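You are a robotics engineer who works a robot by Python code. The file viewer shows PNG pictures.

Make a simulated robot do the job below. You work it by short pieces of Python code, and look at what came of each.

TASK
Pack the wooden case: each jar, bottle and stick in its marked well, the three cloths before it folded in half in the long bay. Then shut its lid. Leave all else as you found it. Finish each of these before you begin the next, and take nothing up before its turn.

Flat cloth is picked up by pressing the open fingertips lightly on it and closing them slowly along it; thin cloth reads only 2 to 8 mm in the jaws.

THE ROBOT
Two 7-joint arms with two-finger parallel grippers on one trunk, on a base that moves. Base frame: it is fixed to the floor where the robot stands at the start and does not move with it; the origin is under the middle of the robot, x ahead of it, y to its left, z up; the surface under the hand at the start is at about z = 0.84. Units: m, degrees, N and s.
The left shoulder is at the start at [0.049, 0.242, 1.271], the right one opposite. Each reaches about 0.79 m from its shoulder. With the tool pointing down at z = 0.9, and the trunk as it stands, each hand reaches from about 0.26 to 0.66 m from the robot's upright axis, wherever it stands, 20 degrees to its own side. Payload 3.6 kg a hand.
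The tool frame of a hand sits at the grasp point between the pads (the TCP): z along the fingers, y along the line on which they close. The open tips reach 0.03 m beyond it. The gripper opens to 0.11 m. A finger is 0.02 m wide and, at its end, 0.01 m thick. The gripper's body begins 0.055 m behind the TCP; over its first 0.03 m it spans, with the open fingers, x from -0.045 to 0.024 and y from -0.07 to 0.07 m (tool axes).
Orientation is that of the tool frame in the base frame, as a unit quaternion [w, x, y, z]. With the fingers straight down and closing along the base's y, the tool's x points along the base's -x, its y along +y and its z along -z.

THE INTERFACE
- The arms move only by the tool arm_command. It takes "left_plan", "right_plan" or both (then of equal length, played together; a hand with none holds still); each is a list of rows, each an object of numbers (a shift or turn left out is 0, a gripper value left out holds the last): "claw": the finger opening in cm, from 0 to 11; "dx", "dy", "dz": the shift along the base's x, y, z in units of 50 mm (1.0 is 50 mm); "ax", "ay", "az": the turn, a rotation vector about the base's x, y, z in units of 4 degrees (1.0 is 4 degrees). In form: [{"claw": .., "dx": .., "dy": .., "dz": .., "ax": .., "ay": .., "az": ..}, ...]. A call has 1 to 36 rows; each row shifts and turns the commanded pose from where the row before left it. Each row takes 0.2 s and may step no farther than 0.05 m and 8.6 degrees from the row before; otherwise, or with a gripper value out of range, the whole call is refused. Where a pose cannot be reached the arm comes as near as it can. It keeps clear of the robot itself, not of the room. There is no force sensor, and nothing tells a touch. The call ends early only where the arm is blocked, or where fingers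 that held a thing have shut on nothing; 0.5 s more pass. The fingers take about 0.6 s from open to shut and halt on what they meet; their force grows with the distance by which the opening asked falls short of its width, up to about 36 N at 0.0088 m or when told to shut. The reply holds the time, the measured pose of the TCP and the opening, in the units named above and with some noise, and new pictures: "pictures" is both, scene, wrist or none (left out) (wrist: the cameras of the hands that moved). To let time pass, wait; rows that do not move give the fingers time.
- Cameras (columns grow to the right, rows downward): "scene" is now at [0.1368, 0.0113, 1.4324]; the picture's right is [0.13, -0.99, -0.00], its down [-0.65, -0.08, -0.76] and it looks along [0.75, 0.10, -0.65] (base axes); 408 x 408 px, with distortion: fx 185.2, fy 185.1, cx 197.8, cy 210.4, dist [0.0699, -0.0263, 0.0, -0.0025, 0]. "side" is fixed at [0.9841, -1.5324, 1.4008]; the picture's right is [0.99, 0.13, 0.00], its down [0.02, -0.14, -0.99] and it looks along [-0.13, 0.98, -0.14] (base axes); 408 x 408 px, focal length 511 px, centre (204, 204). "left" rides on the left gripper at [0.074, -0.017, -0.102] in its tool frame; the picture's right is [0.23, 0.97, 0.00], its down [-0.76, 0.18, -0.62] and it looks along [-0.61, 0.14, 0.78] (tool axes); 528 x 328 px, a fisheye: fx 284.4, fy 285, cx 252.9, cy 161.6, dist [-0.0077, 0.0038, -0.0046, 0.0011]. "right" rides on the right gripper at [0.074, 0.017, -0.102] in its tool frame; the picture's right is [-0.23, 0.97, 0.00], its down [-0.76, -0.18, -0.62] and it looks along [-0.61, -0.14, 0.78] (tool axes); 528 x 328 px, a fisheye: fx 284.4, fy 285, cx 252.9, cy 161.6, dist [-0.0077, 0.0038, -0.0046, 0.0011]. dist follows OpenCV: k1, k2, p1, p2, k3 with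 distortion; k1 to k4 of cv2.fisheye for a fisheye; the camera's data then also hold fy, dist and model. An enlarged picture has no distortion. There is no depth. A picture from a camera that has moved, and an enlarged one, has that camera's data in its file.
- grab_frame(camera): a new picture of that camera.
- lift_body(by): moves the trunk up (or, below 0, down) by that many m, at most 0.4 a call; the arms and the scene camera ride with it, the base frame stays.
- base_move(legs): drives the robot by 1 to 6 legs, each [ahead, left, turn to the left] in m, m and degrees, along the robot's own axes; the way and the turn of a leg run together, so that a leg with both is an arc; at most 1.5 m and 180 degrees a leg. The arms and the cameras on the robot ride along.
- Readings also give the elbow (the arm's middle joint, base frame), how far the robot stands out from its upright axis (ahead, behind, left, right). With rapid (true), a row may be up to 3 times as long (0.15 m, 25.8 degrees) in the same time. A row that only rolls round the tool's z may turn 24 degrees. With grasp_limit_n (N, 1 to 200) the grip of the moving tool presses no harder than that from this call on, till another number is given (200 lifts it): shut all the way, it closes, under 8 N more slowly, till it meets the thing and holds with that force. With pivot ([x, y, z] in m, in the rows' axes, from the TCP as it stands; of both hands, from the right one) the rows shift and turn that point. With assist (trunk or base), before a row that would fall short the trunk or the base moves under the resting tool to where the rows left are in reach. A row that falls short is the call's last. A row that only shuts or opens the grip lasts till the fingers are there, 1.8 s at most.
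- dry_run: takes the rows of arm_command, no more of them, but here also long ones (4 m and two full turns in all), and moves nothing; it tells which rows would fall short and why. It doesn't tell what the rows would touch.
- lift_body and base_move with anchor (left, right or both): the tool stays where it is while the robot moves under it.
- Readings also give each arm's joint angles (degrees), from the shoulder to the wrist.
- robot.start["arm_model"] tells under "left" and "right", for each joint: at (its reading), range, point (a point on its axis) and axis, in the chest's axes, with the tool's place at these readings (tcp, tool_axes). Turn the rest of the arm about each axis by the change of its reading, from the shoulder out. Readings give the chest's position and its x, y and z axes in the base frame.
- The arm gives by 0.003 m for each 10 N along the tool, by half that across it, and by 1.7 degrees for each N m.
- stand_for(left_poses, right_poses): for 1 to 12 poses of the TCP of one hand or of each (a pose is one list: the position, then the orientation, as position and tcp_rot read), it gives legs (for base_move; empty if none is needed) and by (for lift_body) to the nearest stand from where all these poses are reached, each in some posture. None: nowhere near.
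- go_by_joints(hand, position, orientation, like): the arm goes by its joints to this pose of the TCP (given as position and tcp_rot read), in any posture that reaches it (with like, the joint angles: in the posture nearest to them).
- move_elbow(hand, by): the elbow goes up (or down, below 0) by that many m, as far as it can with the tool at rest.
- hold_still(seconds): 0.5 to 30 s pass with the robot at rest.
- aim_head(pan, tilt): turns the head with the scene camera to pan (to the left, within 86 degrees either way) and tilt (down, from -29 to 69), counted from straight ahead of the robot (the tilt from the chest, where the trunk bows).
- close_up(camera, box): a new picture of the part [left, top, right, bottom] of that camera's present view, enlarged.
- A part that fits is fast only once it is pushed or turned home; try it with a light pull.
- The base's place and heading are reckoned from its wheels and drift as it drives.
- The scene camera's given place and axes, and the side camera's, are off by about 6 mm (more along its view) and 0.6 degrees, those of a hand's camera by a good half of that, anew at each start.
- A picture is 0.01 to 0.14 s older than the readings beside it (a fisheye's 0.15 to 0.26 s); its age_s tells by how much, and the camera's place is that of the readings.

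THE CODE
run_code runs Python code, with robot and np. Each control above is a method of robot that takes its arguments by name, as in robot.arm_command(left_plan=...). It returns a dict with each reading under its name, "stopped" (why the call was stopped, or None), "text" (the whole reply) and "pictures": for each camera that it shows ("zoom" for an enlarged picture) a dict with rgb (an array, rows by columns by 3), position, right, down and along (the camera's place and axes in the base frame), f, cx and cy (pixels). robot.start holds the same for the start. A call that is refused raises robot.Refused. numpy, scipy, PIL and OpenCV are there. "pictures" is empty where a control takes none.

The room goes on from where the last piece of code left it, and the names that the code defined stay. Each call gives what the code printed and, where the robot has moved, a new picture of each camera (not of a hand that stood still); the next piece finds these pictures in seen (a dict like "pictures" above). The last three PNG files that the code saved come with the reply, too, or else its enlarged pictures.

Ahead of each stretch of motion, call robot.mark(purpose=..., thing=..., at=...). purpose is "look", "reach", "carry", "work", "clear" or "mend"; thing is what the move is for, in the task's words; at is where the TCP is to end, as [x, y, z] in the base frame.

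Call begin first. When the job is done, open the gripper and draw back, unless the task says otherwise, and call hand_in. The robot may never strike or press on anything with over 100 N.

Request:
begin()

```text
The code runs in /workdir/runs/start0.
time: 0.0
left_position: [0.396, 0.1149, 1.1588]
left_tcp_rot: [0.0, -0.004, 1.0, -0.005]
left_width: 0.1099
left_joint angles: [108.3, 34.5, -91.0, 114.1, -113.0, 111.0, -135.9]
left_elbow: [0.3148, 0.3949, 1.3351]
right_position: [0.3522, -0.2146, 1.1742]
right_tcp_rot: [0.001, 0.002, 1.0, 0.003]
right_width: 0.1099
right_joint angles: [106.7, 55.2, -84.0, 127.8, -116.2, 120.9, -147.2]
right_elbow: [0.2462, -0.4809, 1.3161]
trunk travel left (down, up): [-0.386, 0.377]
robot x, y, heading: [-0.0018, -0.0026, 0.1]
stands out: [0.45, 0.28, 0.45, 0.55]
chest position: [0.0299, -0.0, 1.2722]
chest axes: [[0.9966, 0.0, -0.0821], [0.0, 1.0, 0.0001], [0.0821, -0.0001, 0.9966]]
head pan, tilt: [7.4, 40.8]
at 0 s; pictures: scene, right, left, side
```

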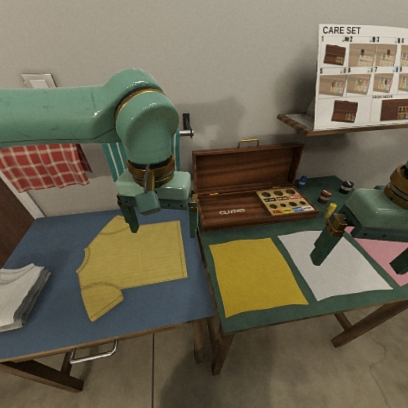

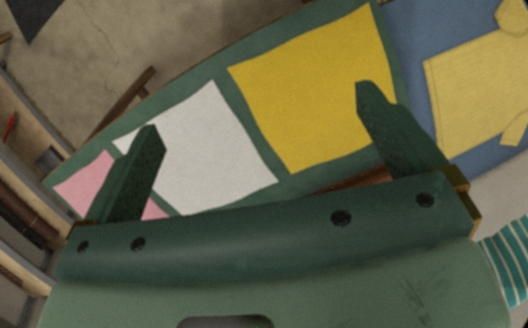

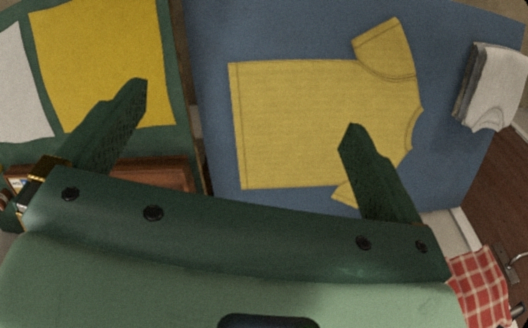

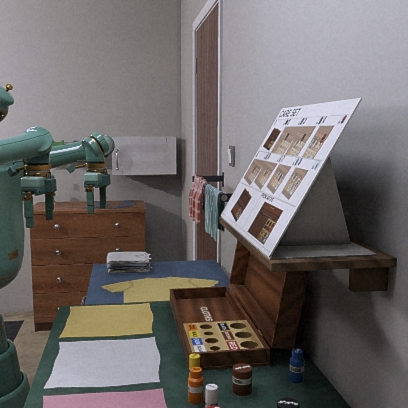

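```python
from PIL import Image
import cv2
print(robot.start.keys())
print(robot.start['arm_model'])
def save(p,name,scale=1):
    im=Image.fromarray(np.asarray(p['rgb']).astype('uint8'))
    if scale!=1: im=im.resize((int(im.width*scale),int(im.height*scale)),Image.LANCZOS)
    im.save(name)
def zoom(cam,box,name,scale=1):
    r=robot.close_up(camera=cam,box=box)
    p=r['pictures']['zoom']
    save(p,name,scale)
    return p
z1=zoom('scene',[308,15,408,135],'a.png',2)
z2=zoom('scene',[240,160,370,250],'b.png',2)
z3=zoom('side',[210,90,370,270],'c.png',2)
print({k:(v if k!='rgb' else v.shape) for k,v in z1.items()})
print({k:(v if k!='rgb' else v.shape) for k,v in robot.start['pictures']['scene'].items()})
```

```text
dict_keys(['stopped', 'text', 'time', 'left_position', 'left_tcp_rot', 'left_width', 'left_joint angles', 'left_elbow', 'right_position', 'right_tcp_rot', 'right_width', 'right_joint angles', 'right_elbow', 'trunk travel left (down, up)', 'robot x, y, heading', 'stands out', 'chest position', 'chest axes', 'head pan, tilt', 'pictures', 'arm_model'])
{'left': {'at': [108.27, 34.54, -90.95, 114.05, -113.02, 110.96, -135.92], 'range': [[-66.0, 170.0], [-23.0, 147.0], [-147.0, 147.0], [2.0, 144.0], [-164.0, 164.0], [-164.0, 164.0], [-172.0, 172.0]], 'point': [[0.0194, 0.1737, 0.0002], [0.0194, 0.2418, 0.0002], [0.0926, 0.2948, 0.0244], [0.2793, 0.3946, 0.0856], [0.3229, 0.3093, 0.0983], [0.3577, 0.1168, 0.1067], [0.3623, 0.1162, 0.0519]], 'axis': [[0.0, -1.0, 0.0001], [-0.3139, 0.0001, 0.9495], [-0.7821, -0.5669, -0.2585], [0.3049, 0.0136, -0.9523], [-0.1775, 0.9832, -0.0427], [0.5538, 0.6322, 0.5419], [-0.0832, 0.0099, 0.9965]], 'slides': [False, False, False, False, False, False, False], 'tcp': [0.3735, 0.1149, -0.0826], 'tool_axes': [[-0.9965, -0.0088, -0.0831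], [-0.0079, 0.9999, -0.0106], [0.0832, -0.0099, -0.9965]]}, 'right': {'at': [106.7, 55.19, -84.01, 127.75, -116.18, 120.93, -147.23], 'range': [[-66.0, 170.0], [-23.0, 147.0], [-147.0, 147.0], [2.0, 144.0], [-164.0, 164.0], [-164.0, 164.0], [-172.0, 172.0]], 'point': [[0.0194, -0.1736, 0.0002], [0.0194, -0.2416, 0.0002], [0.0706, -0.3185, 0.0156], [0.2119, -0.4813, 0.0613], [0.2619, -0.4024, 0.0862], [0.3128, -0.216, 0.1183], [0.3174, -0.2156, 0.0635]], 'axis': [[0.0, -1.0, 0.0001], [0.2878, -0.0001, -0.9577], [0.5467, -0.8211, 0.1644], [-0.3683, -0.0595, 0.9278], [0.2599, 0.9516, 0.1642], [-0.423, 0.7331, -0.5327], [0.0841, 0.0068, -0.9964]], 'slides': [False, False, False, False, False, False, False], 'tcp': [0.3288, -0.2147, -0.071], 'tool_axes': [[-0.9965, 0.0033, -0.0841], [0.0027, 1.0, 0.0071], [0.0841, 0.0068, -0.9964]]}}
{'position': array([0.1368, 0.0113, 1.4324]), 'right': array([ 1.287e-01, -9.917e-01, -1.000e-04]), 'down': array([-0.6481, -0.084 , -0.7569]), 'along': array([ 0.7506,  0.0975, -0.6535]), 'f': 627.5, 'cx': -312.4, 'cy': 653.6, 'age_s': 0.124, 'rgb': (408, 408, 3)}
{'position': array([0.1368, 0.0113, 1.4324]), 'right': array([ 1.287e-01, -9.917e-01, -1.000e-04]), 'down': array([-0.6481, -0.084 , -0.7569]), 'along': array([ 0.7506,  0.0975, -0.6535]), 'f': 185.2, 'cx': 197.8, 'cy': 210.4, 'fy': 185.1, 'dist': array([ 0.0699, -0.0263,  0.    , -0.0025,  0.    ]), 'model': 'radial', 'age_s': 0.124, 'rgb': (408, 408, 3)}
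at 0 s; pictures: a.png, b.png, c.png
```

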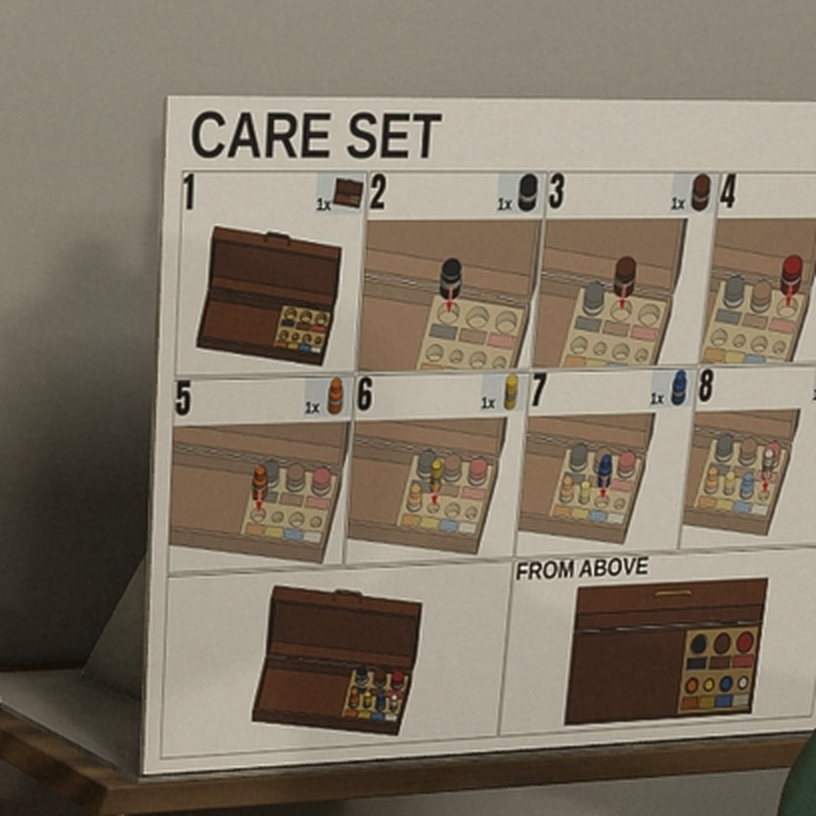

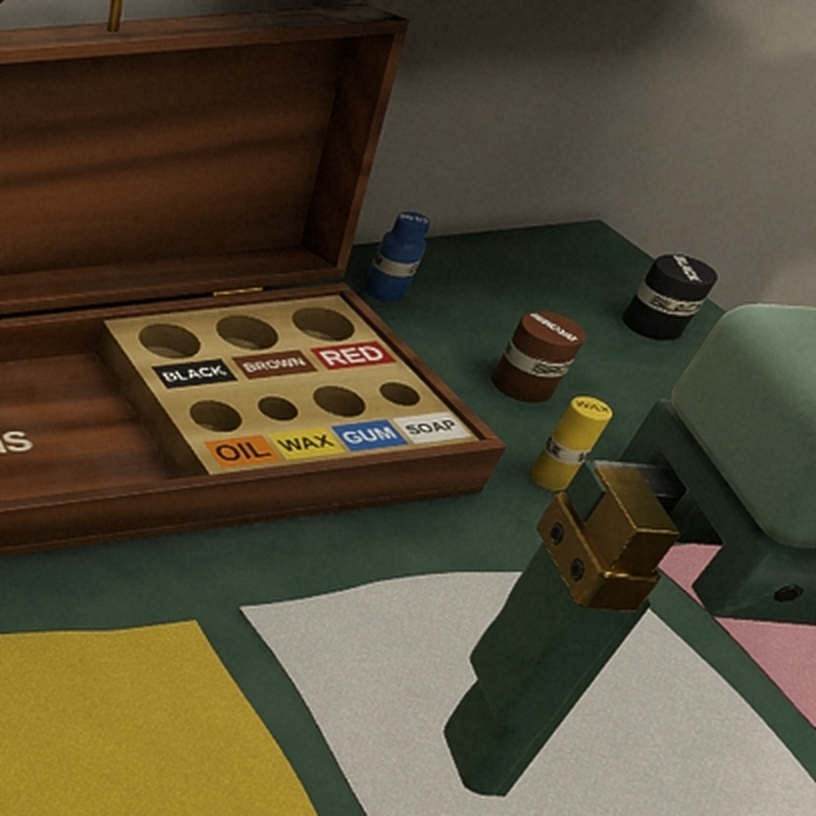

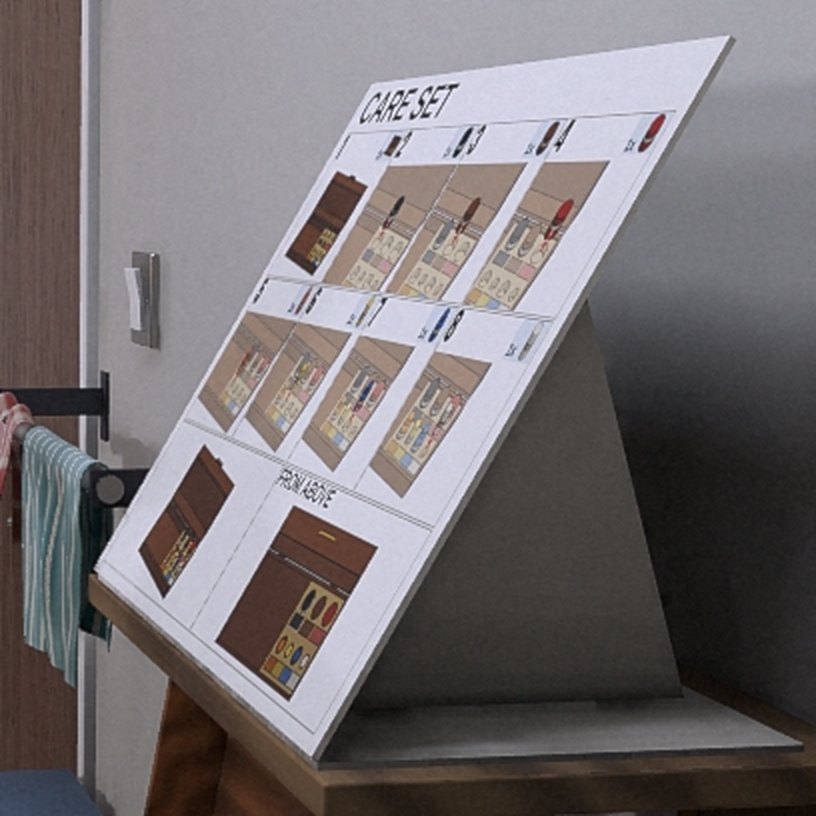

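```python
z1=zoom('side',[150,300,330,408],'a.png',2)
z2=zoom('scene',[180,130,330,250],'b.png',2)
z3=zoom('scene',[190,200,408,380],'c.png',2)
```

```text
at 0 s; pictures: a.png, b.png, c.png
```

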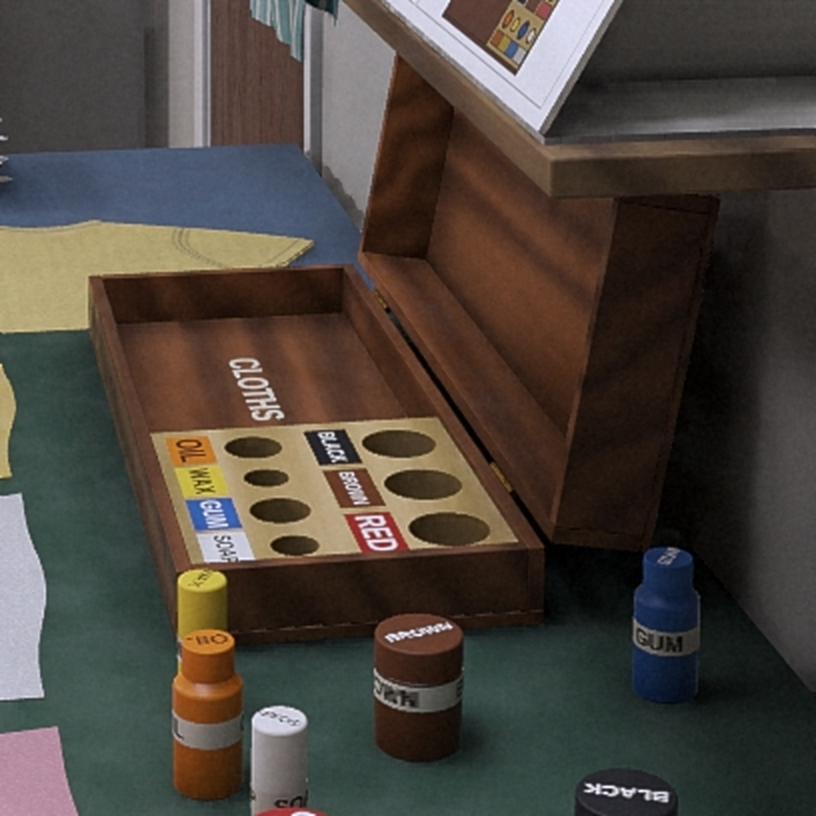

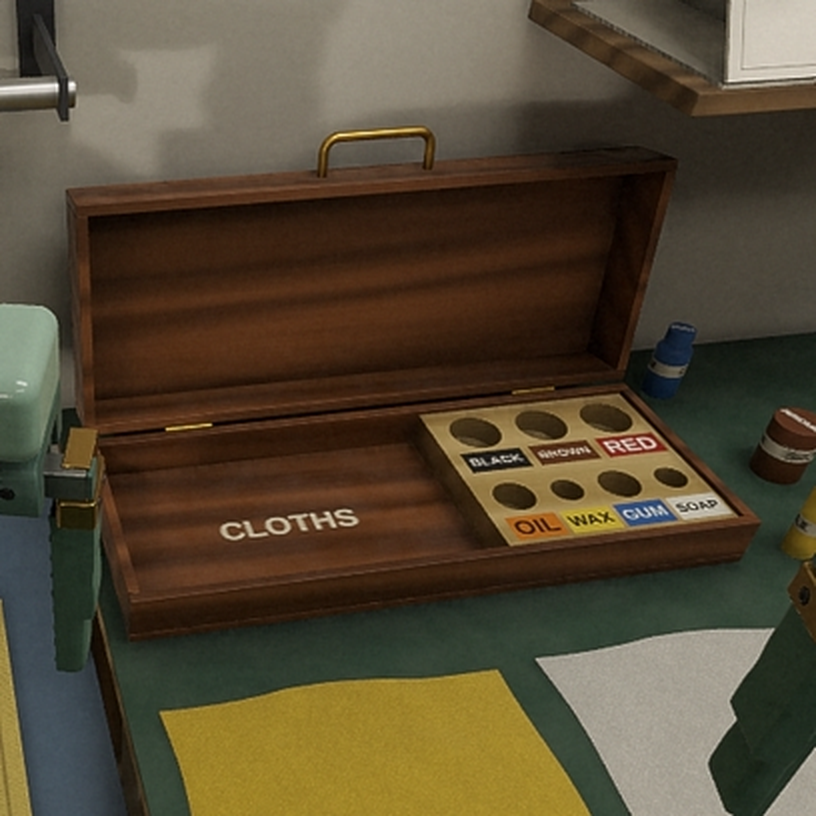

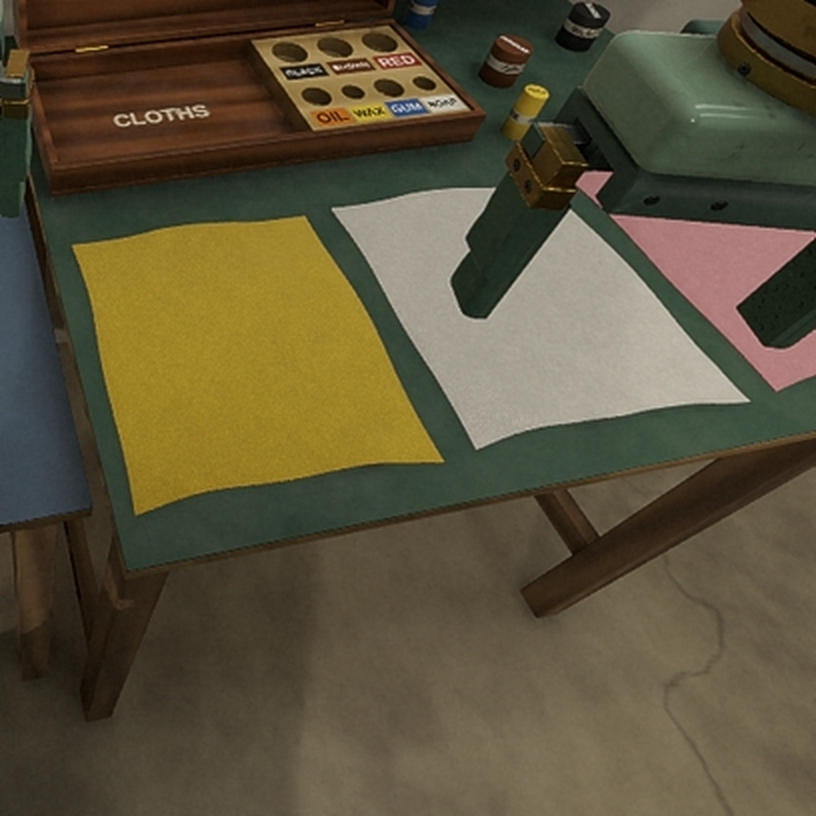

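```python
def ray(p,u,v,s=1):
    # pixel coords (as seen in picture saved with scale s)
    u=(u+0.5)/s-0.5 if s!=1 else u; v=(v+0.5)/s-0.5 if s!=1 else v
    f=p['f']; fy=p.get('fy',f)
    if p.get('model') is None or p.get('dist') is None:
        x=(u-p['cx'])/f; y=(v-p['cy'])/fy
    else:
        K=np.array([[f,0,p['cx']],[0,fy,p['cy']],[0,0,1.]])
        pt=np.array([[[u,v]]],float)
        if 'fish' in str(p['model']):
            x,y=cv2.fisheye.undistortPoints(pt,K,np.array(p['dist'],float)[:4])[0,0]
        else:
            x,y=cv2.undistortPointsIter(pt,K,np.array(p['dist'],float),None,None,(3,100,1e-9))[0,0]
    d=np.array(p['right'])*x+np.array(p['down'])*y+np.array(p['along'])
    return np.array(p['position'],float),d/np.linalg.norm(d)
def onz(p,u,v,z,s=1):
    o,d=ray(p,u,v,s); return o+d*(z-o[2])/d[2]
def tri(*rays):
    A=np.zeros((3,3));b=np.zeros(3)
    for o,d in rays:
        M=np.eye(3)-np.outer(d,d);A+=M;b+=M@o
    X=np.linalg.solve(A,b)
    err=[np.linalg.norm((X-o)-d*((X-o)@d)) for o,d in rays]
    return X,np.round(err,4)
def proj(p,X,s=1):
    X=np.atleast_2d(X)-np.array(p['position'])
    c=np.stack([X@np.array(p['right']),X@np.array(p['down']),X@np.array(p['along'])],1)
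    f=p['f']; fy=p.get('fy',f)
    K=np.array([[f,0,p['cx']],[0,fy,p['cy']],[0,0,1.]])
    if p.get('model') is None:
        uv=np.stack([c[:,0]/c[:,2]*f+p['cx'],c[:,1]/c[:,2]*fy+p['cy']],1)
    elif 'fish' in str(p['model']):
        uv=cv2.fisheye.projectPoints(c.reshape(-1,1,3),np.zeros(3),np.zeros(3),K,np.array(p['dist'],float)[:4])[0].reshape(-1,2)
    else:
        uv=cv2.projectPoints(c,np.zeros(3),np.zeros(3),K,np.array(p['dist'],float))[0].reshape(-1,2)
    return (uv+0.5)*s-0.5
np.set_printoptions(precision=4,suppress=True)
S=z1; C=z2
pairs={'black':((398,443),(475,432)),'brown':((423,484),(540,425)),'red':((449,528),(605,417)),
'oil':((253,447),(514,496)),'wax':((266,478),(567,490)),'gum':((280,510),(619,483)),'soap':((294,545),(670,477)),
'caseFRtop':((176,569),(761,522)),'caseBRtop':((543,546),(624,384)),'gumtop':((668,556),(683,328)),
'caseFLtop':((89,277),(127,606)),'lidTR':((616,197),(677,160)),'lidBR':((555,541),(626,379))}
for k,(a,b) in pairs.items():
    print(k,*tri(ray(S,*a,2),ray(C,*b,2)))
print('yellow',[onz(z3,*q,0.84,2) for q in [(73,245),(305,216),(443,462),(136,514)]])
print('white',[onz(z3,*q,0.84,2) for q in [(332,209),(750,401),(477,449)]])
print('table',[onz(z3,*q,0.84,2) for q in [(126,570),(815,432)]])
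print('brown top',*tri(ray(S,419,633,2),ray(z3,513,46,2)))
print('wax top',*tri(ray(S,202,579,2),ray(z3,537,91,2)))
print('black top',*tri(ray(S,626,792,2),ray(z3,591,11,2)))
print('oil base',onz(S,208,785,0.84,2),'brown base',onz(S,419,740,0.84,2),'gumbase',onz(S,665,690,0.84,2))
```

```text
black [ 0.9025 -0.2246  0.8942] [0.0079 0.0079]
brown [ 0.9209 -0.2834  0.894 ] [0.008 0.008]
red [ 0.9387 -0.3429  0.895 ] [0.0086 0.0086]
oil [ 0.8186 -0.2438  0.8936] [0.0067 0.0067]
wax [ 0.8321 -0.2885  0.8935] [0.0069 0.0069]
gum [ 0.8457 -0.3328  0.8941] [0.0073 0.0073]
soap [ 0.8587 -0.3769  0.8943] [0.0076 0.0076]
caseFRtop [ 0.8037 -0.4283  0.8994] [0.0064 0.0064]
caseBRtop [ 0.9887 -0.3697  0.8996] [0.0085 0.0085]
gumtop [ 1.0502 -0.43    0.9259] [0.0099 0.0099]
caseFLtop [0.6572 0.0573 0.8935] [0.0039 0.0039]
lidTR [ 1.0229 -0.3577  1.0904] [0.0131 0.0131]
lidBR [ 0.9943 -0.3716  0.9027] [0.0076 0.0076]
yellow [array([0.6114, 0.0275, 0.84  ]), array([ 0.6838, -0.2208,  0.84  ]), array([ 0.4286, -0.2896,  0.84  ]), array([ 0.3571, -0.0425,  0.84  ])]
white [array([ 0.698, -0.252,  0.84 ]), array([ 0.517, -0.57 ,  0.84 ]), array([ 0.4431, -0.3206,  0.84  ])]
table [array([ 0.3181, -0.0359,  0.84  ]), array([ 0.4945, -0.607 ,  0.84  ])]
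brown top [ 0.9318 -0.499   0.9086] [0.0077 0.0077]
wax top [ 0.8259 -0.4819  0.9202] [0.0071 0.0071]
black top [ 1.0251 -0.6307  0.9102] [0.0091 0.0091]
oil base [ 0.8317 -0.5378  0.84  ] brown base [ 0.9262 -0.4831  0.84  ] gumbase [ 1.0458 -0.4163  0.84  ]
at 0 s; pictures: none, as the robot has not moved
```

```python
robot.mark(purpose='look',thing='jars, bottles and sticks beside the wooden case',at=[0.3522,-0.2146,1.1742])
r=robot.aim_head(pan=-35,tilt=45)
H1=r['pictures']['scene']; save(H1,'a.png',2.5)
z4=zoom('side',[0,60,200,408],'b.png',2)
z5=zoom('right',[0,0,264,328],'c.png',2)
print(r['text'])
```

```text
time: 1.5
left_position: [0.396, 0.1149, 1.1588]
left_tcp_rot: [0.0, -0.004, 1.0, -0.005]
left_width: 0.1099
left_joint angles: [108.3, 34.5, -91.0, 114.1, -113.0, 111.0, -135.9]
left_elbow: [0.3148, 0.3949, 1.3351]
right_position: [0.3522, -0.2146, 1.1742]
right_tcp_rot: [0.001, 0.002, 1.0, 0.003]
right_width: 0.1099
right_joint angles: [106.7, 55.2, -84.0, 127.7, -116.2, 120.9, -147.2]
right_elbow: [0.2462, -0.4809, 1.3161]
trunk travel left (down, up): [-0.386, 0.377]
robot x, y, heading: [-0.0018, -0.0026, 0.1]
stands out: [0.45, 0.28, 0.45, 0.55]
chest position: [0.0299, -0.0, 1.2722]
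chest axes: [[0.9966, 0.0, -0.0821], [0.0, 1.0, 0.0001], [0.0821, -0.0001, 0.9966]]
head pan, tilt: [-35.0, 44.9]
at 1 s; pictures: scene, side, a.png, b.png, c.png
```

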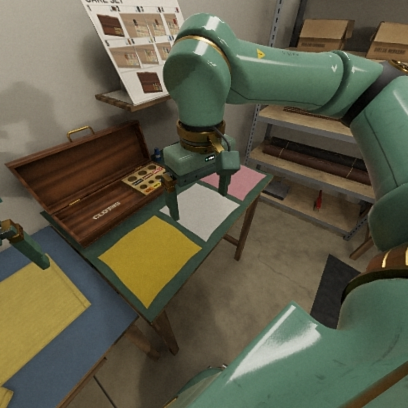

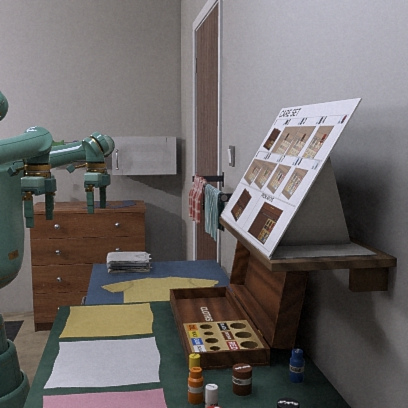

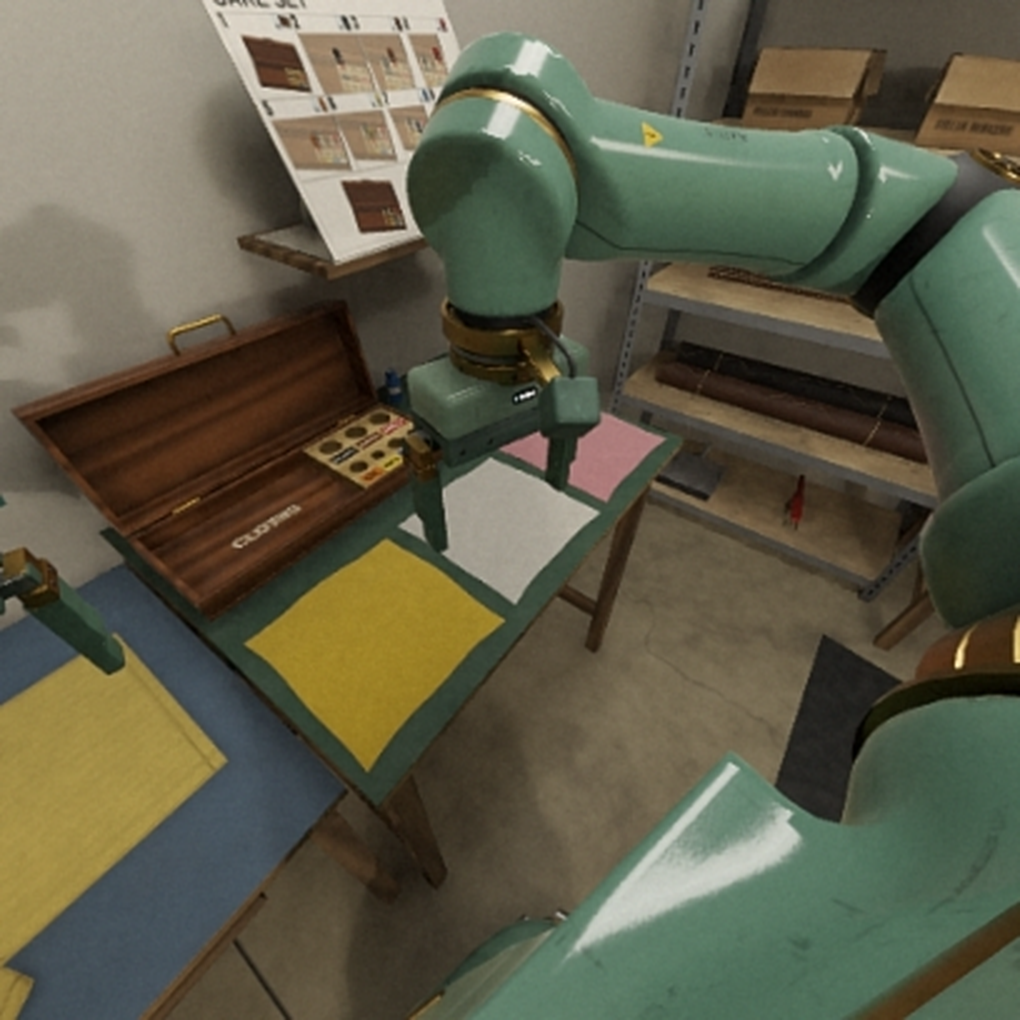

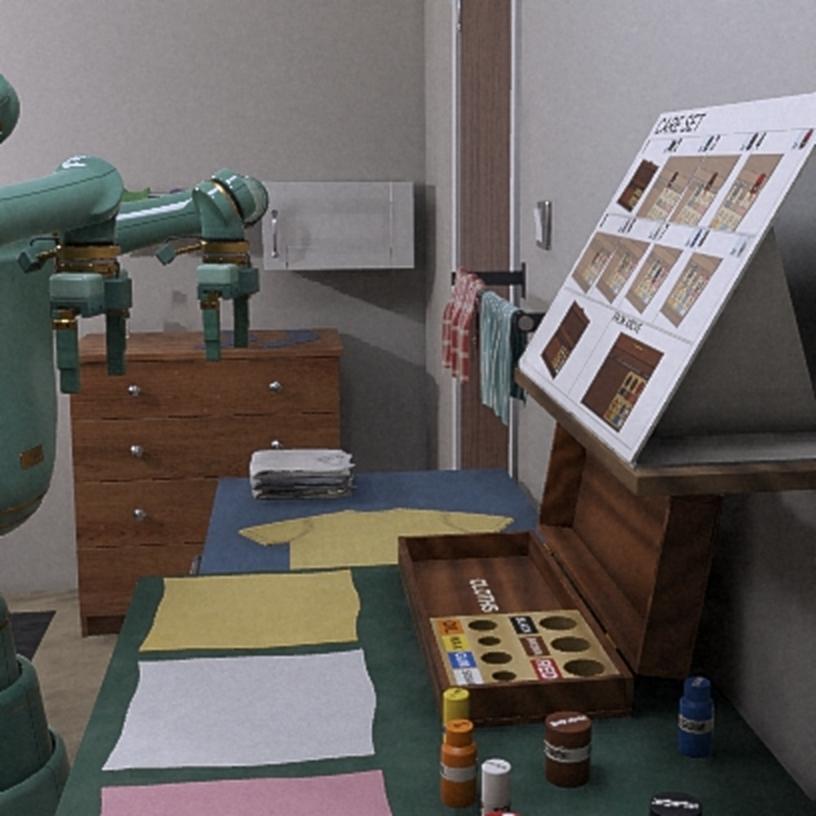

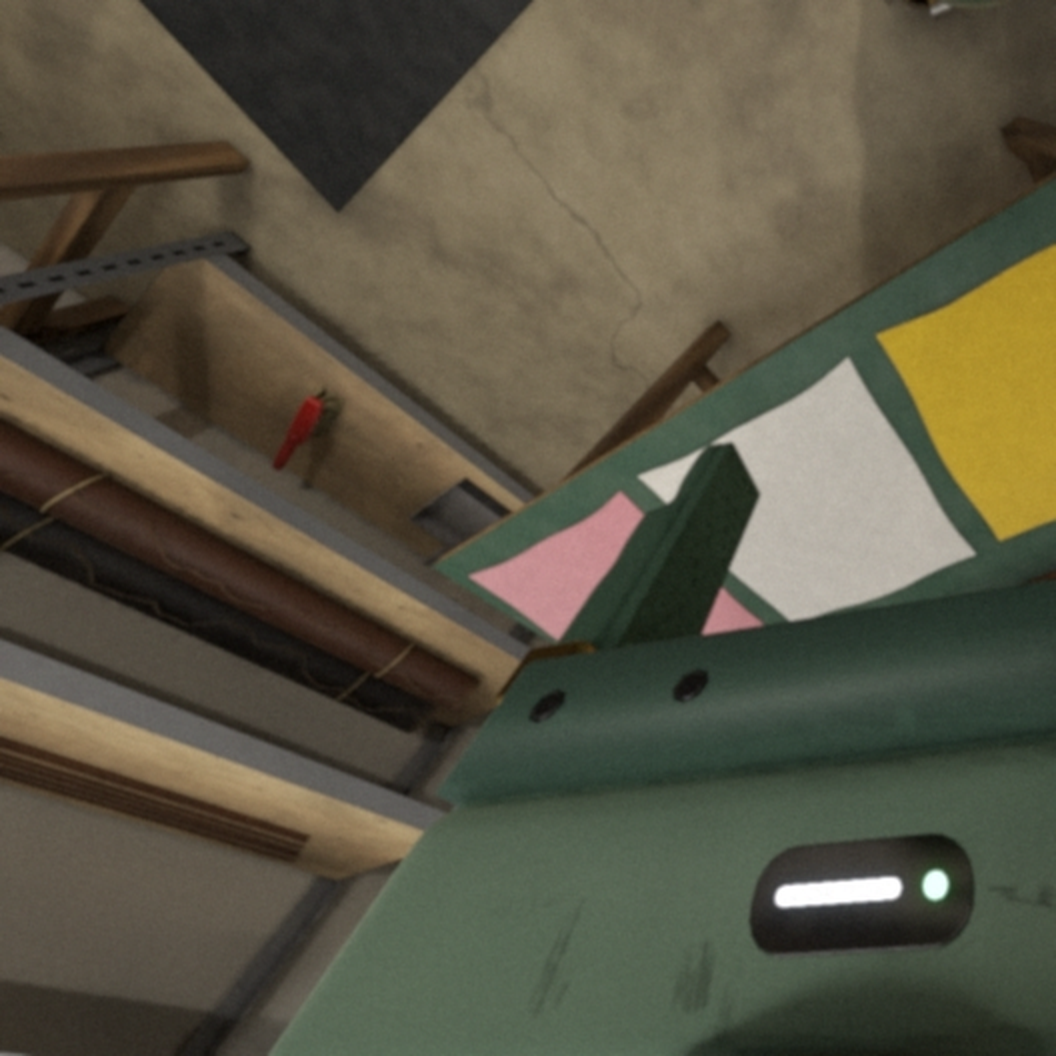

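```python
S0=robot.start['pictures']['side']; H0=robot.start['pictures']['scene']
th=np.radians(17.0)
Rt=np.array([[np.cos(th),-np.sin(th),0],[np.sin(th),np.cos(th),0],[0,0,1]])
def T(X): return np.asarray(X)@Rt   # base->table coords (u,v,z)
def B(X): return Rt@np.asarray(X,float)
print('table FR',T(onz(H1,683,439,0.84,2.5)),'FL',T(onz(H1,376,806,0.84,2.5)),'BL',T(onz(H1,101,531,0.84,2.5)))
print('leg R foot',T(onz(H1,592,651,0,2.5)),'leg L foot',T(onz(H1,436,886,0,2.5)))
print('rack foot',T(onz(H1,865,598,0,2.5)),'mat corner',T(onz(H1,822,635,0,2.5)),'stool foot',T(onz(H1,880,646,0,2.5)))
print('base edge',T(onz(H1,560,915,0.15,2.5)),T(onz(H1,480,945,0.2,2.5)))
# shelf front-left corner top
X,e=tri(ray(z4,516,369,2),ray(H1,329,270,2.5));print('shelf FL',T(X),e)
X,e=tri(ray(z4,516,369,2),ray(C,693,92,2));print('shelf FL',T(X),e)
for q in [(638,475),(638,494)]:
    o,d=ray(z4,*q,2); o=T(o);d=T(d); 
    for uu in (0.78,0.80,0.82): print(q,uu,o+d*(uu-o[0])/d[0])
# robot torso
for q in [(57,400),(50,480),(10,530),(5,600),(35,665),(45,720),(68,760)]:
    o,d=ray(z4,*q,2); print(q,o+d*(0.0-o[1])/d[1])
print('pink',T(onz(H1,667,437,0.84,2.5)),T(onz(H1,606,502,0.84,2.5)))
print('white',[T(onz(H1,*q,0.84,2.5)) for q in [(398,526),(492,459),(599,512),(514,604)]])
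print('yellow',[T(onz(H1,*q,0.84,2.5)) for q in [(245,645),(388,539),(504,620),(367,772)]])
for q in [(163,577),(351,571),(358,642),(139,650),(139,661),(362,650),(374,753),(102,770),(383,771),(103,787)]:
    print(q,T(onz(z4,*q,0.84,2)))
# right hand in side view for calibration
print(proj(z4,np.array([[0.3522,-0.2146-0.06,1.1742-0.03],[0.3522,-0.2146+0.06,1.1742-0.03],[0.396,0.1149-0.06,1.1588-0.03],[0.396,0.1149+0.06,1.1588-0.03]]),2))
print(proj(H1,np.array([[0.3522,-0.2146-0.06,1.1742-0.03],[0.3522,-0.2146+0.06,1.1742-0.03],[0.396,0.1149-0.06,1.1588-0.03]]),2.5))
```

```text
table FR [ 0.3043 -1.0115  0.84  ] FL [ 0.2957 -0.1216  0.84  ] BL [ 0.9842 -0.1225  0.84  ]
leg R foot [ 0.3474 -0.9381 -0.    ] leg L foot [ 0.3352 -0.1554  0.    ]
rack foot [-0.3256 -1.7558  0.    ] mat corner [-0.2404 -1.4877  0.    ] stool foot [-0.3993 -1.5608  0.    ]
base edge [ 0.0742 -0.272   0.15  ] [ 0.1737 -0.1327  0.2   ]
shelf FL [ 0.7376 -0.5196  1.1984] [0.0088 0.0088]
shelf FL [ 0.7379 -0.5208  1.1992] [0.0096 0.0096]
(638, 475) 0.78 [ 0.78   -0.8169  1.1488]
(638, 475) 0.8 [ 0.8    -0.7517  1.1312]
(638, 475) 0.82 [ 0.82   -0.6864  1.1136]
(638, 494) 0.78 [ 0.78   -0.8179  1.1328]
(638, 494) 0.8 [ 0.8    -0.7528  1.1141]
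(638, 494) 0.82 [ 0.82   -0.6876  1.0954]
(57, 400) [0.1885 0.     1.0848]
(50, 480) [0.1722 0.     0.9708]
(10, 530) [0.1083 0.     0.8961]
(5, 600) [0.0947 0.     0.7924]
(35, 665) [0.1349 0.     0.6974]
(45, 720) [0.1456 0.     0.6149]
(68, 760) [0.1777 0.     0.5559]
pink [ 0.3348 -0.9979  0.84  ] [ 0.3365 -0.7257  0.84  ]
white [array([ 0.5987, -0.4392,  0.84  ]), array([ 0.5898, -0.6992,  0.84  ]), array([ 0.3333, -0.6932,  0.84  ]), array([ 0.3346, -0.4303,  0.84  ])]
yellow [array([ 0.5919, -0.1444,  0.84  ]), array([ 0.5888, -0.4063,  0.84  ]), array([ 0.3293, -0.3979,  0.84  ]), array([ 0.33 , -0.138,  0.84 ])]
(163, 577) [ 0.3182 -0.1039  0.84  ]
(351, 571) [ 0.5771 -0.1209  0.84  ]
(358, 642) [ 0.5709 -0.3789  0.84  ]
(139, 650) [ 0.3149 -0.3615  0.84  ]
(139, 661) [ 0.3186 -0.3943  0.84  ]
(362, 650) [ 0.574  -0.4038  0.84  ]
(374, 753) [ 0.569  -0.6574  0.84  ]
(102, 770) [ 0.3136 -0.6493  0.84  ]
(383, 771) [ 0.5747 -0.6938  0.84  ]
(103, 787) [ 0.319  -0.6819  0.84  ]
[[ 74.5777 398.1374]
 [120.0459 379.8   ]
 [214.5382 365.4928]
 [242.6958 352.5725]]
[[550.2205 497.5017]
 [436.5672 553.3951]
 [137.1415 661.3093]]
at 1 s; pictures: none, as the robot has not moved
```

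```python
z6=zoom('side',[180,305,260,385],'a.png',2.5)
z7=zoom('side',[180,340,260,408],'b.png',2.5)
z8=zoom('scene',[120,140,190,210],'c.png',2.5)
from scipy.spatial.transform import Rotation as Ro
from scipy.optimize import least_squares
AM=robot.start['arm_model']
def q2R(q): return Ro.from_quat([q[1],q[2],q[3],q[0]]).as_matrix()
def R2q(R):
    q=Ro.from_matrix(R).as_quat(); return [float(q[3]),float(q[0]),float(q[1]),float(q[2])]
def fk(h,q):
    m=AM[h]; R=np.eye(3); t=np.zeros(3); pts=[]
    for i in range(7):
        p=np.array(m['point'][i]); a=np.array(m['axis'][i]); a=a/np.linalg.norm(a)
        pts.append(R@p+t)
        Ri=Ro.from_rotvec(a*np.radians(q[i]-m['at'][i])).as_matrix()
        t=R@(p-Ri@p)+t; R=R@Ri
    return R@np.array(m['tcp'])+t, R@np.array(m['tool_axes']).T, np.array(pts)
st=robot.start
Rc=np.array(st['chest axes']).T; pc=np.array(st['chest position'])
p,R,pts=fk('right',st['right_joint angles']); print(Rc@p+pc, Rc@R, pts@Rc.T+pc)
for e in (2,10,20,30,45,60):
    q=list(st['right_joint angles']); q[3]=e
    p,R,pts=fk('right',q); print(e,np.linalg.norm(pts[5]-pts[1]))
```

```text
[ 0.3517 -0.2146  1.1744] [[-1.      0.0029  0.0029]
 [ 0.0029  1.      0.0069]
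 [-0.0029  0.007  -0.9999]] [[ 0.0493 -0.1736  1.2708]
 [ 0.0493 -0.2416  1.2708]
 [ 0.1015 -0.3185  1.2819]
 [ 0.2461 -0.4813  1.3158]
 [ 0.2979 -0.4024  1.3366]
 [ 0.3511 -0.216   1.3644]
 [ 0.3513 -0.2156  1.3094]]
2 0.6010460012681699
10 0.6029194670946141
20 0.6011374433186599
30 0.5947877116290733
45 0.5768143657936649
60 0.5489902448191082
at 1 s; pictures: a.png, b.png, c.png
```

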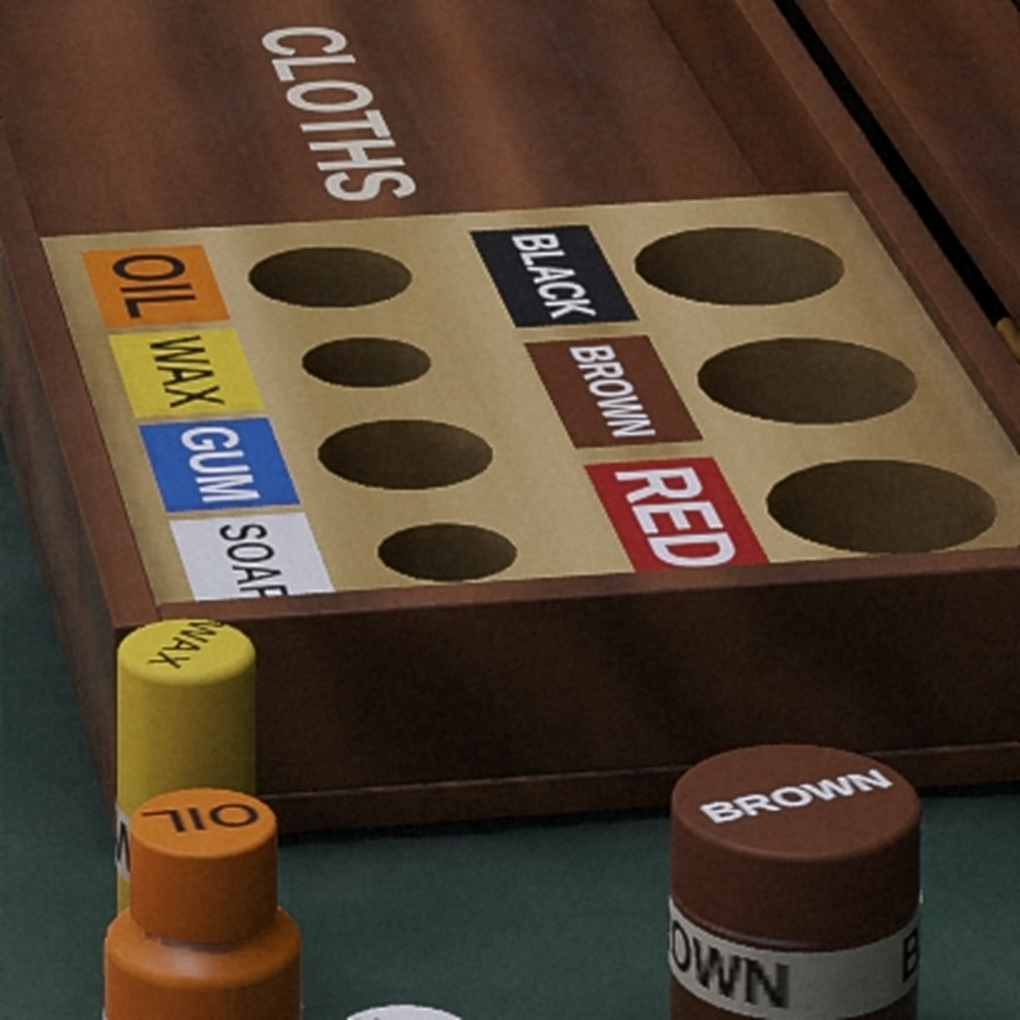

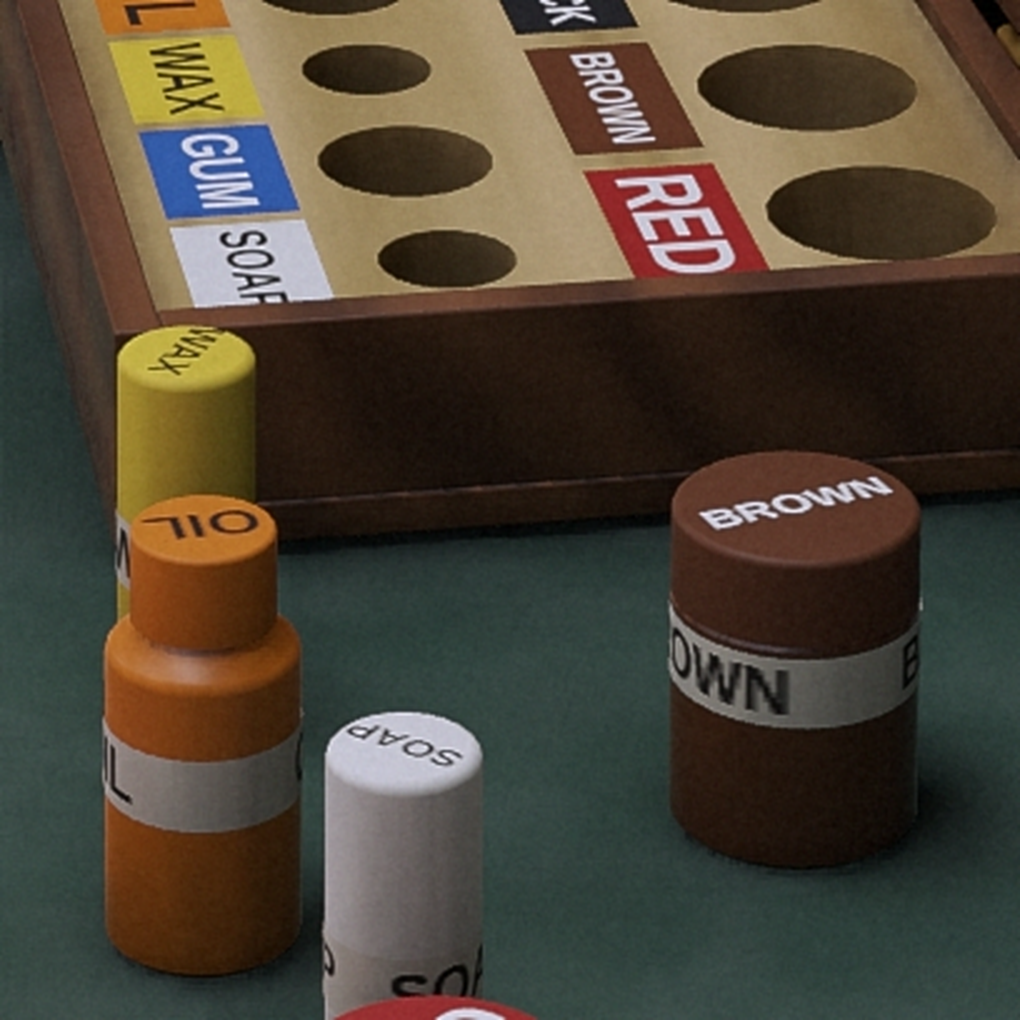

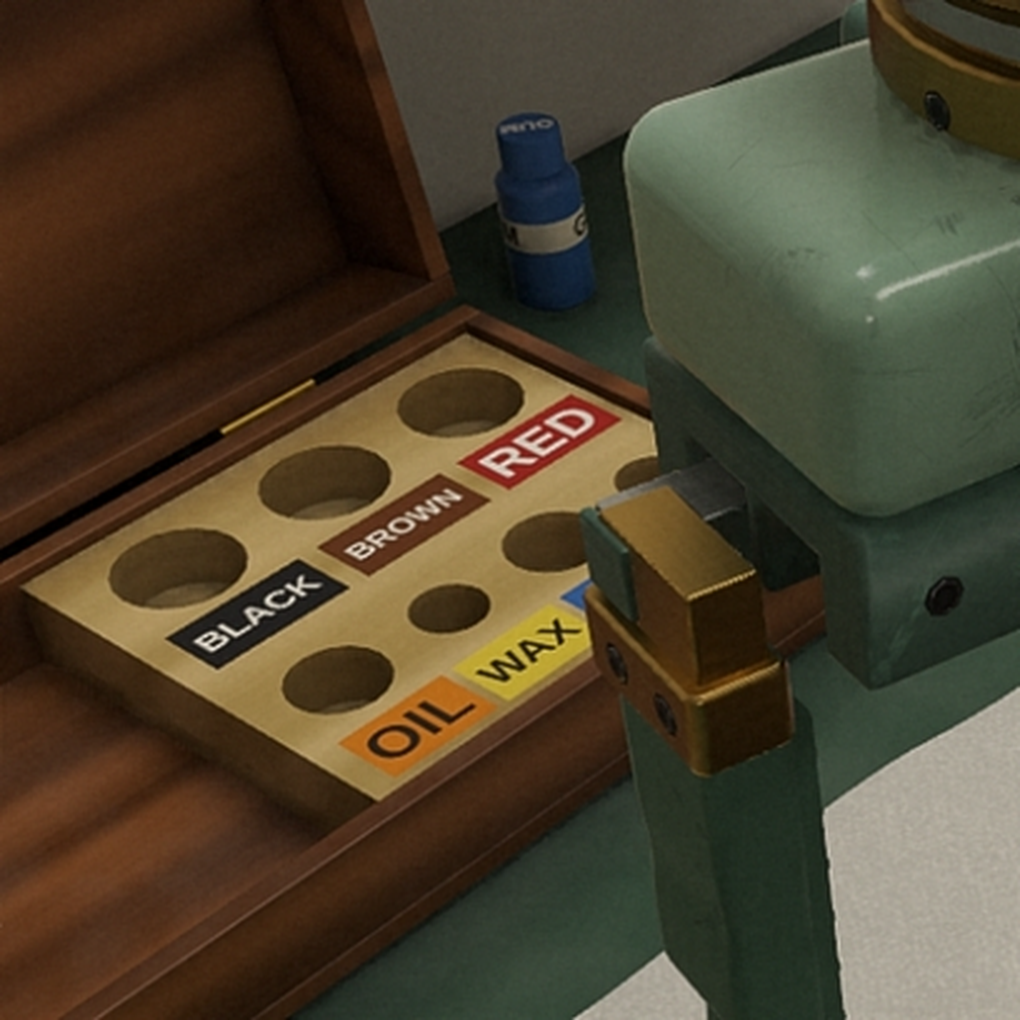

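```python
def Rz(a): return Ro.from_euler('z',a,degrees=True).as_matrix()
def toolR(t,yaw=0):  # camera on top, fingers tilted forward by t, in table frame
    t=np.radians(t)
    R=np.array([[np.cos(t),0,np.sin(t)],[0,-1,0],[np.sin(t),0,-np.cos(t)]]).T
    R=np.stack([[np.cos(t),0,np.sin(t)],[0,-1,0],[np.sin(t),0,-np.cos(t)]],1)
    return Rz(yaw)@R
def ik(h,p,R,q0,w=0.002):
    lo=np.array([a for a,b in AM[h]['range']]);hi=np.array([b for a,b in AM[h]['range']])
    def f(q):
        P,RR,_=fk(h,q)
        return np.r_[(P-p)*10,Ro.from_matrix(RR@R.T).as_rotvec(),w*np.radians(q-np.array(q0))]
    s=least_squares(f,np.clip(q0,lo+1,hi-1),bounds=(lo,hi),x_scale=50)
    return s.x,np.linalg.norm(s.fun[:3])/10,np.degrees(np.linalg.norm(s.fun[3:6]))
# heights from the side camera
def height(p,base,top,s,z0=0.84):
    X=onz(p,*base,z0,s); o,d=ray(p,*top,s)
    k=((X-o)[:2]@d[:2])/(d[:2]@d[:2]); return T(X),(o+k*d)[2]-z0
print('brown',height(z7,(793,812),(796,508),2.5))
print('oil',height(z7,(203,928),(204,529),2.5))
print('gum',height(S,(665,686),(668,557),2))
print('wax',height(C,(799,548),(799,548),2))
print('case front right',T(onz(z7,120,545,0.84,2.5)), height(z7,(120,545),(118,335),2.5))
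tg={'black':(0.796,-0.90,0.89),'brown':(0.745,-0.75,0.89),'gum':(0.878,-0.718,0.91),'oil':(0.63,-0.76,0.91),'red':(0.66,-0.9,0.89),'wblack':(0.797,-0.478,0.90),'wblackhi':(0.797,-0.478,0.97),'woil':(0.71,-0.472,0.92),'wred':(0.797,-0.602,0.90)}
for stance in [(0.10,-0.55,25),(0.10,-0.52,20),(0.11,-0.50,18)]:
    print(stance)
    Rs=Rz(stance[2]); ps=np.array([stance[0],stance[1],0])
    for k,p in tg.items():
        yaw=12 if k[0]=='w' else 0
        pr=Rs.T@(np.array(p)-ps); Rr=Rs.T@toolR(40,yaw)
        q,e1,e2=ik('right',Rc.T@(pr-pc),Rc.T@Rr,[100,40,-80,60,-110,60,30])
        pts=fk('right',q)[2]; el=Rs@(Rc@pts[3]+pc)+ps
        print('  ',k,np.round(q),round(e1,4),round(e2,1),el)
```

```text
brown (array([ 0.7436, -0.7348,  0.84  ]), np.float64(0.054983275329583914))
oil (array([ 0.6385, -0.7562,  0.84  ]), np.float64(0.06975764313190436))
gum (array([ 0.8798, -0.6999,  0.84  ]), np.float64(0.06855924816921377))
wax (array([ 0.6738, -0.7269,  0.84  ]), np.float64(-1.1102230246251565e-16))
case front right [ 0.6432 -0.6185  0.84  ] (array([ 0.6432, -0.6185,  0.84  ]), np.float64(0.041154823707053145))
(0.1, -0.55, 25)
   black [  60.   75.  -91.   75. -143.   27.   57.] 0.0 0.0 [ 0.4527 -0.9755  1.2063]
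   brown [  91.   62. -130.   95. -164.   48.   89.] 0.0009 2.8 [ 0.5069 -0.9204  1.2404]
   gum [  71.   48.  -92.   58. -143.   44.   50.] 0.0 0.0 [ 0.5287 -0.849   1.1782]
   oil [  94.   78. -130.  119. -164.   59.   79.] 0.004 11.8 [ 0.4535 -0.9829  1.2515]
   red [ 107.   93. -147.  105. -164.   34.   75.] 0.0023 5.3 [ 0.3809 -1.0304  1.2463]
   wblack [  74.   25.  -97.   62. -158.   57.   61.] 0.0 0.0 [ 0.5404 -0.7298  1.1627]
   wblackhi [  82.   30.  -99.   72. -154.   65.   58.] 0.0 0.0 [ 0.5534 -0.7488  1.2061]
   woil [  85.   29. -115.   88. -164.   70.   82.] 0.0 0.0 [ 0.5547 -0.7442  1.2126]
   wred [  69.   46.  -92.   79. -161.   54.   59.] 0.0 0.0 [ 0.5268 -0.8429  1.1666]
(0.1, -0.52, 20)
   black [  63.   68.  -92.   68. -130.   25.   42.] 0.0 0.0 [ 0.4376 -0.9514  1.1947]
   brown [  83.   61. -119.   92. -164.   46.   82.] 0.0003 1.1 [ 0.4764 -0.9163  1.2223]
   gum [  73.   41.  -93.   50. -136.   40.   42.] 0.0 0.0 [ 0.5127 -0.8214  1.1738]
   oil [  65.   78.  -97.  116. -164.   58.   68.] 0.0033 9.8 [ 0.4047 -0.9851  1.2222]
   red [ -23.   76.   -6.  102. -164.   38.   55.] 0.0 0.0 [ 0.3214 -1.0178  1.1875]
   wblack [  74.   22.  -97.   59. -155.   54.   58.] 0.0 0.0 [ 0.5222 -0.7188  1.1608]
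   wblackhi [  82.   26.  -99.   70. -152.   62.   55.] 0.0 0.0 [ 0.535  -0.7393  1.2041]
   woil [  84.   27. -113.   87. -164.   67.   78.] 0.0 0.0 [ 0.5351 -0.7447  1.2055]
   wred [  70.   42.  -92.   75. -157.   51.   54.] 0.0 0.0 [ 0.5065 -0.8289  1.1637]
(0.11, -0.5, 18)
   black [  64.   68.  -93.   66. -126.   24.   37.] 0.0 0.0 [ 0.4352 -0.9402  1.1943]
   brown [  77.   62. -111.   92. -164.   46.   76.] 0.0003 1.1 [ 0.4634 -0.9168  1.2109]
   gum [  73.   41.  -93.   51. -136.   40.   41.] 0.0 0.0 [ 0.5112 -0.8177  1.1739]
   oil [  27.   78.  -56.  117. -164.   58.   58.] 0.0031 9.2 [ 0.3711 -0.9848  1.195 ]
   red [ -19.   80.  -14.  101. -164.   34.   61.] 0.0 0.0 [ 0.3285 -1.0054  1.2055]
   wblack [  73.   23.  -97.   63. -157.   55.   58.] 0.0 0.0 [ 0.5245 -0.721   1.1598]
   wblackhi [  82.   28.  -99.   73. -153.   63.   55.] 0.0 0.0 [ 0.5365 -0.7405  1.2034]
   woil [  86.   27. -117.   90. -164.   66.   81.] 0.0 0.0 [ 0.5389 -0.7398  1.2152]
   wred [  69.   43.  -92.   77. -158.   50.   54.] 0.0 0.0 [ 0.5036 -0.8268  1.1631]
at 1 s; pictures: none, as the robot has not moved
```

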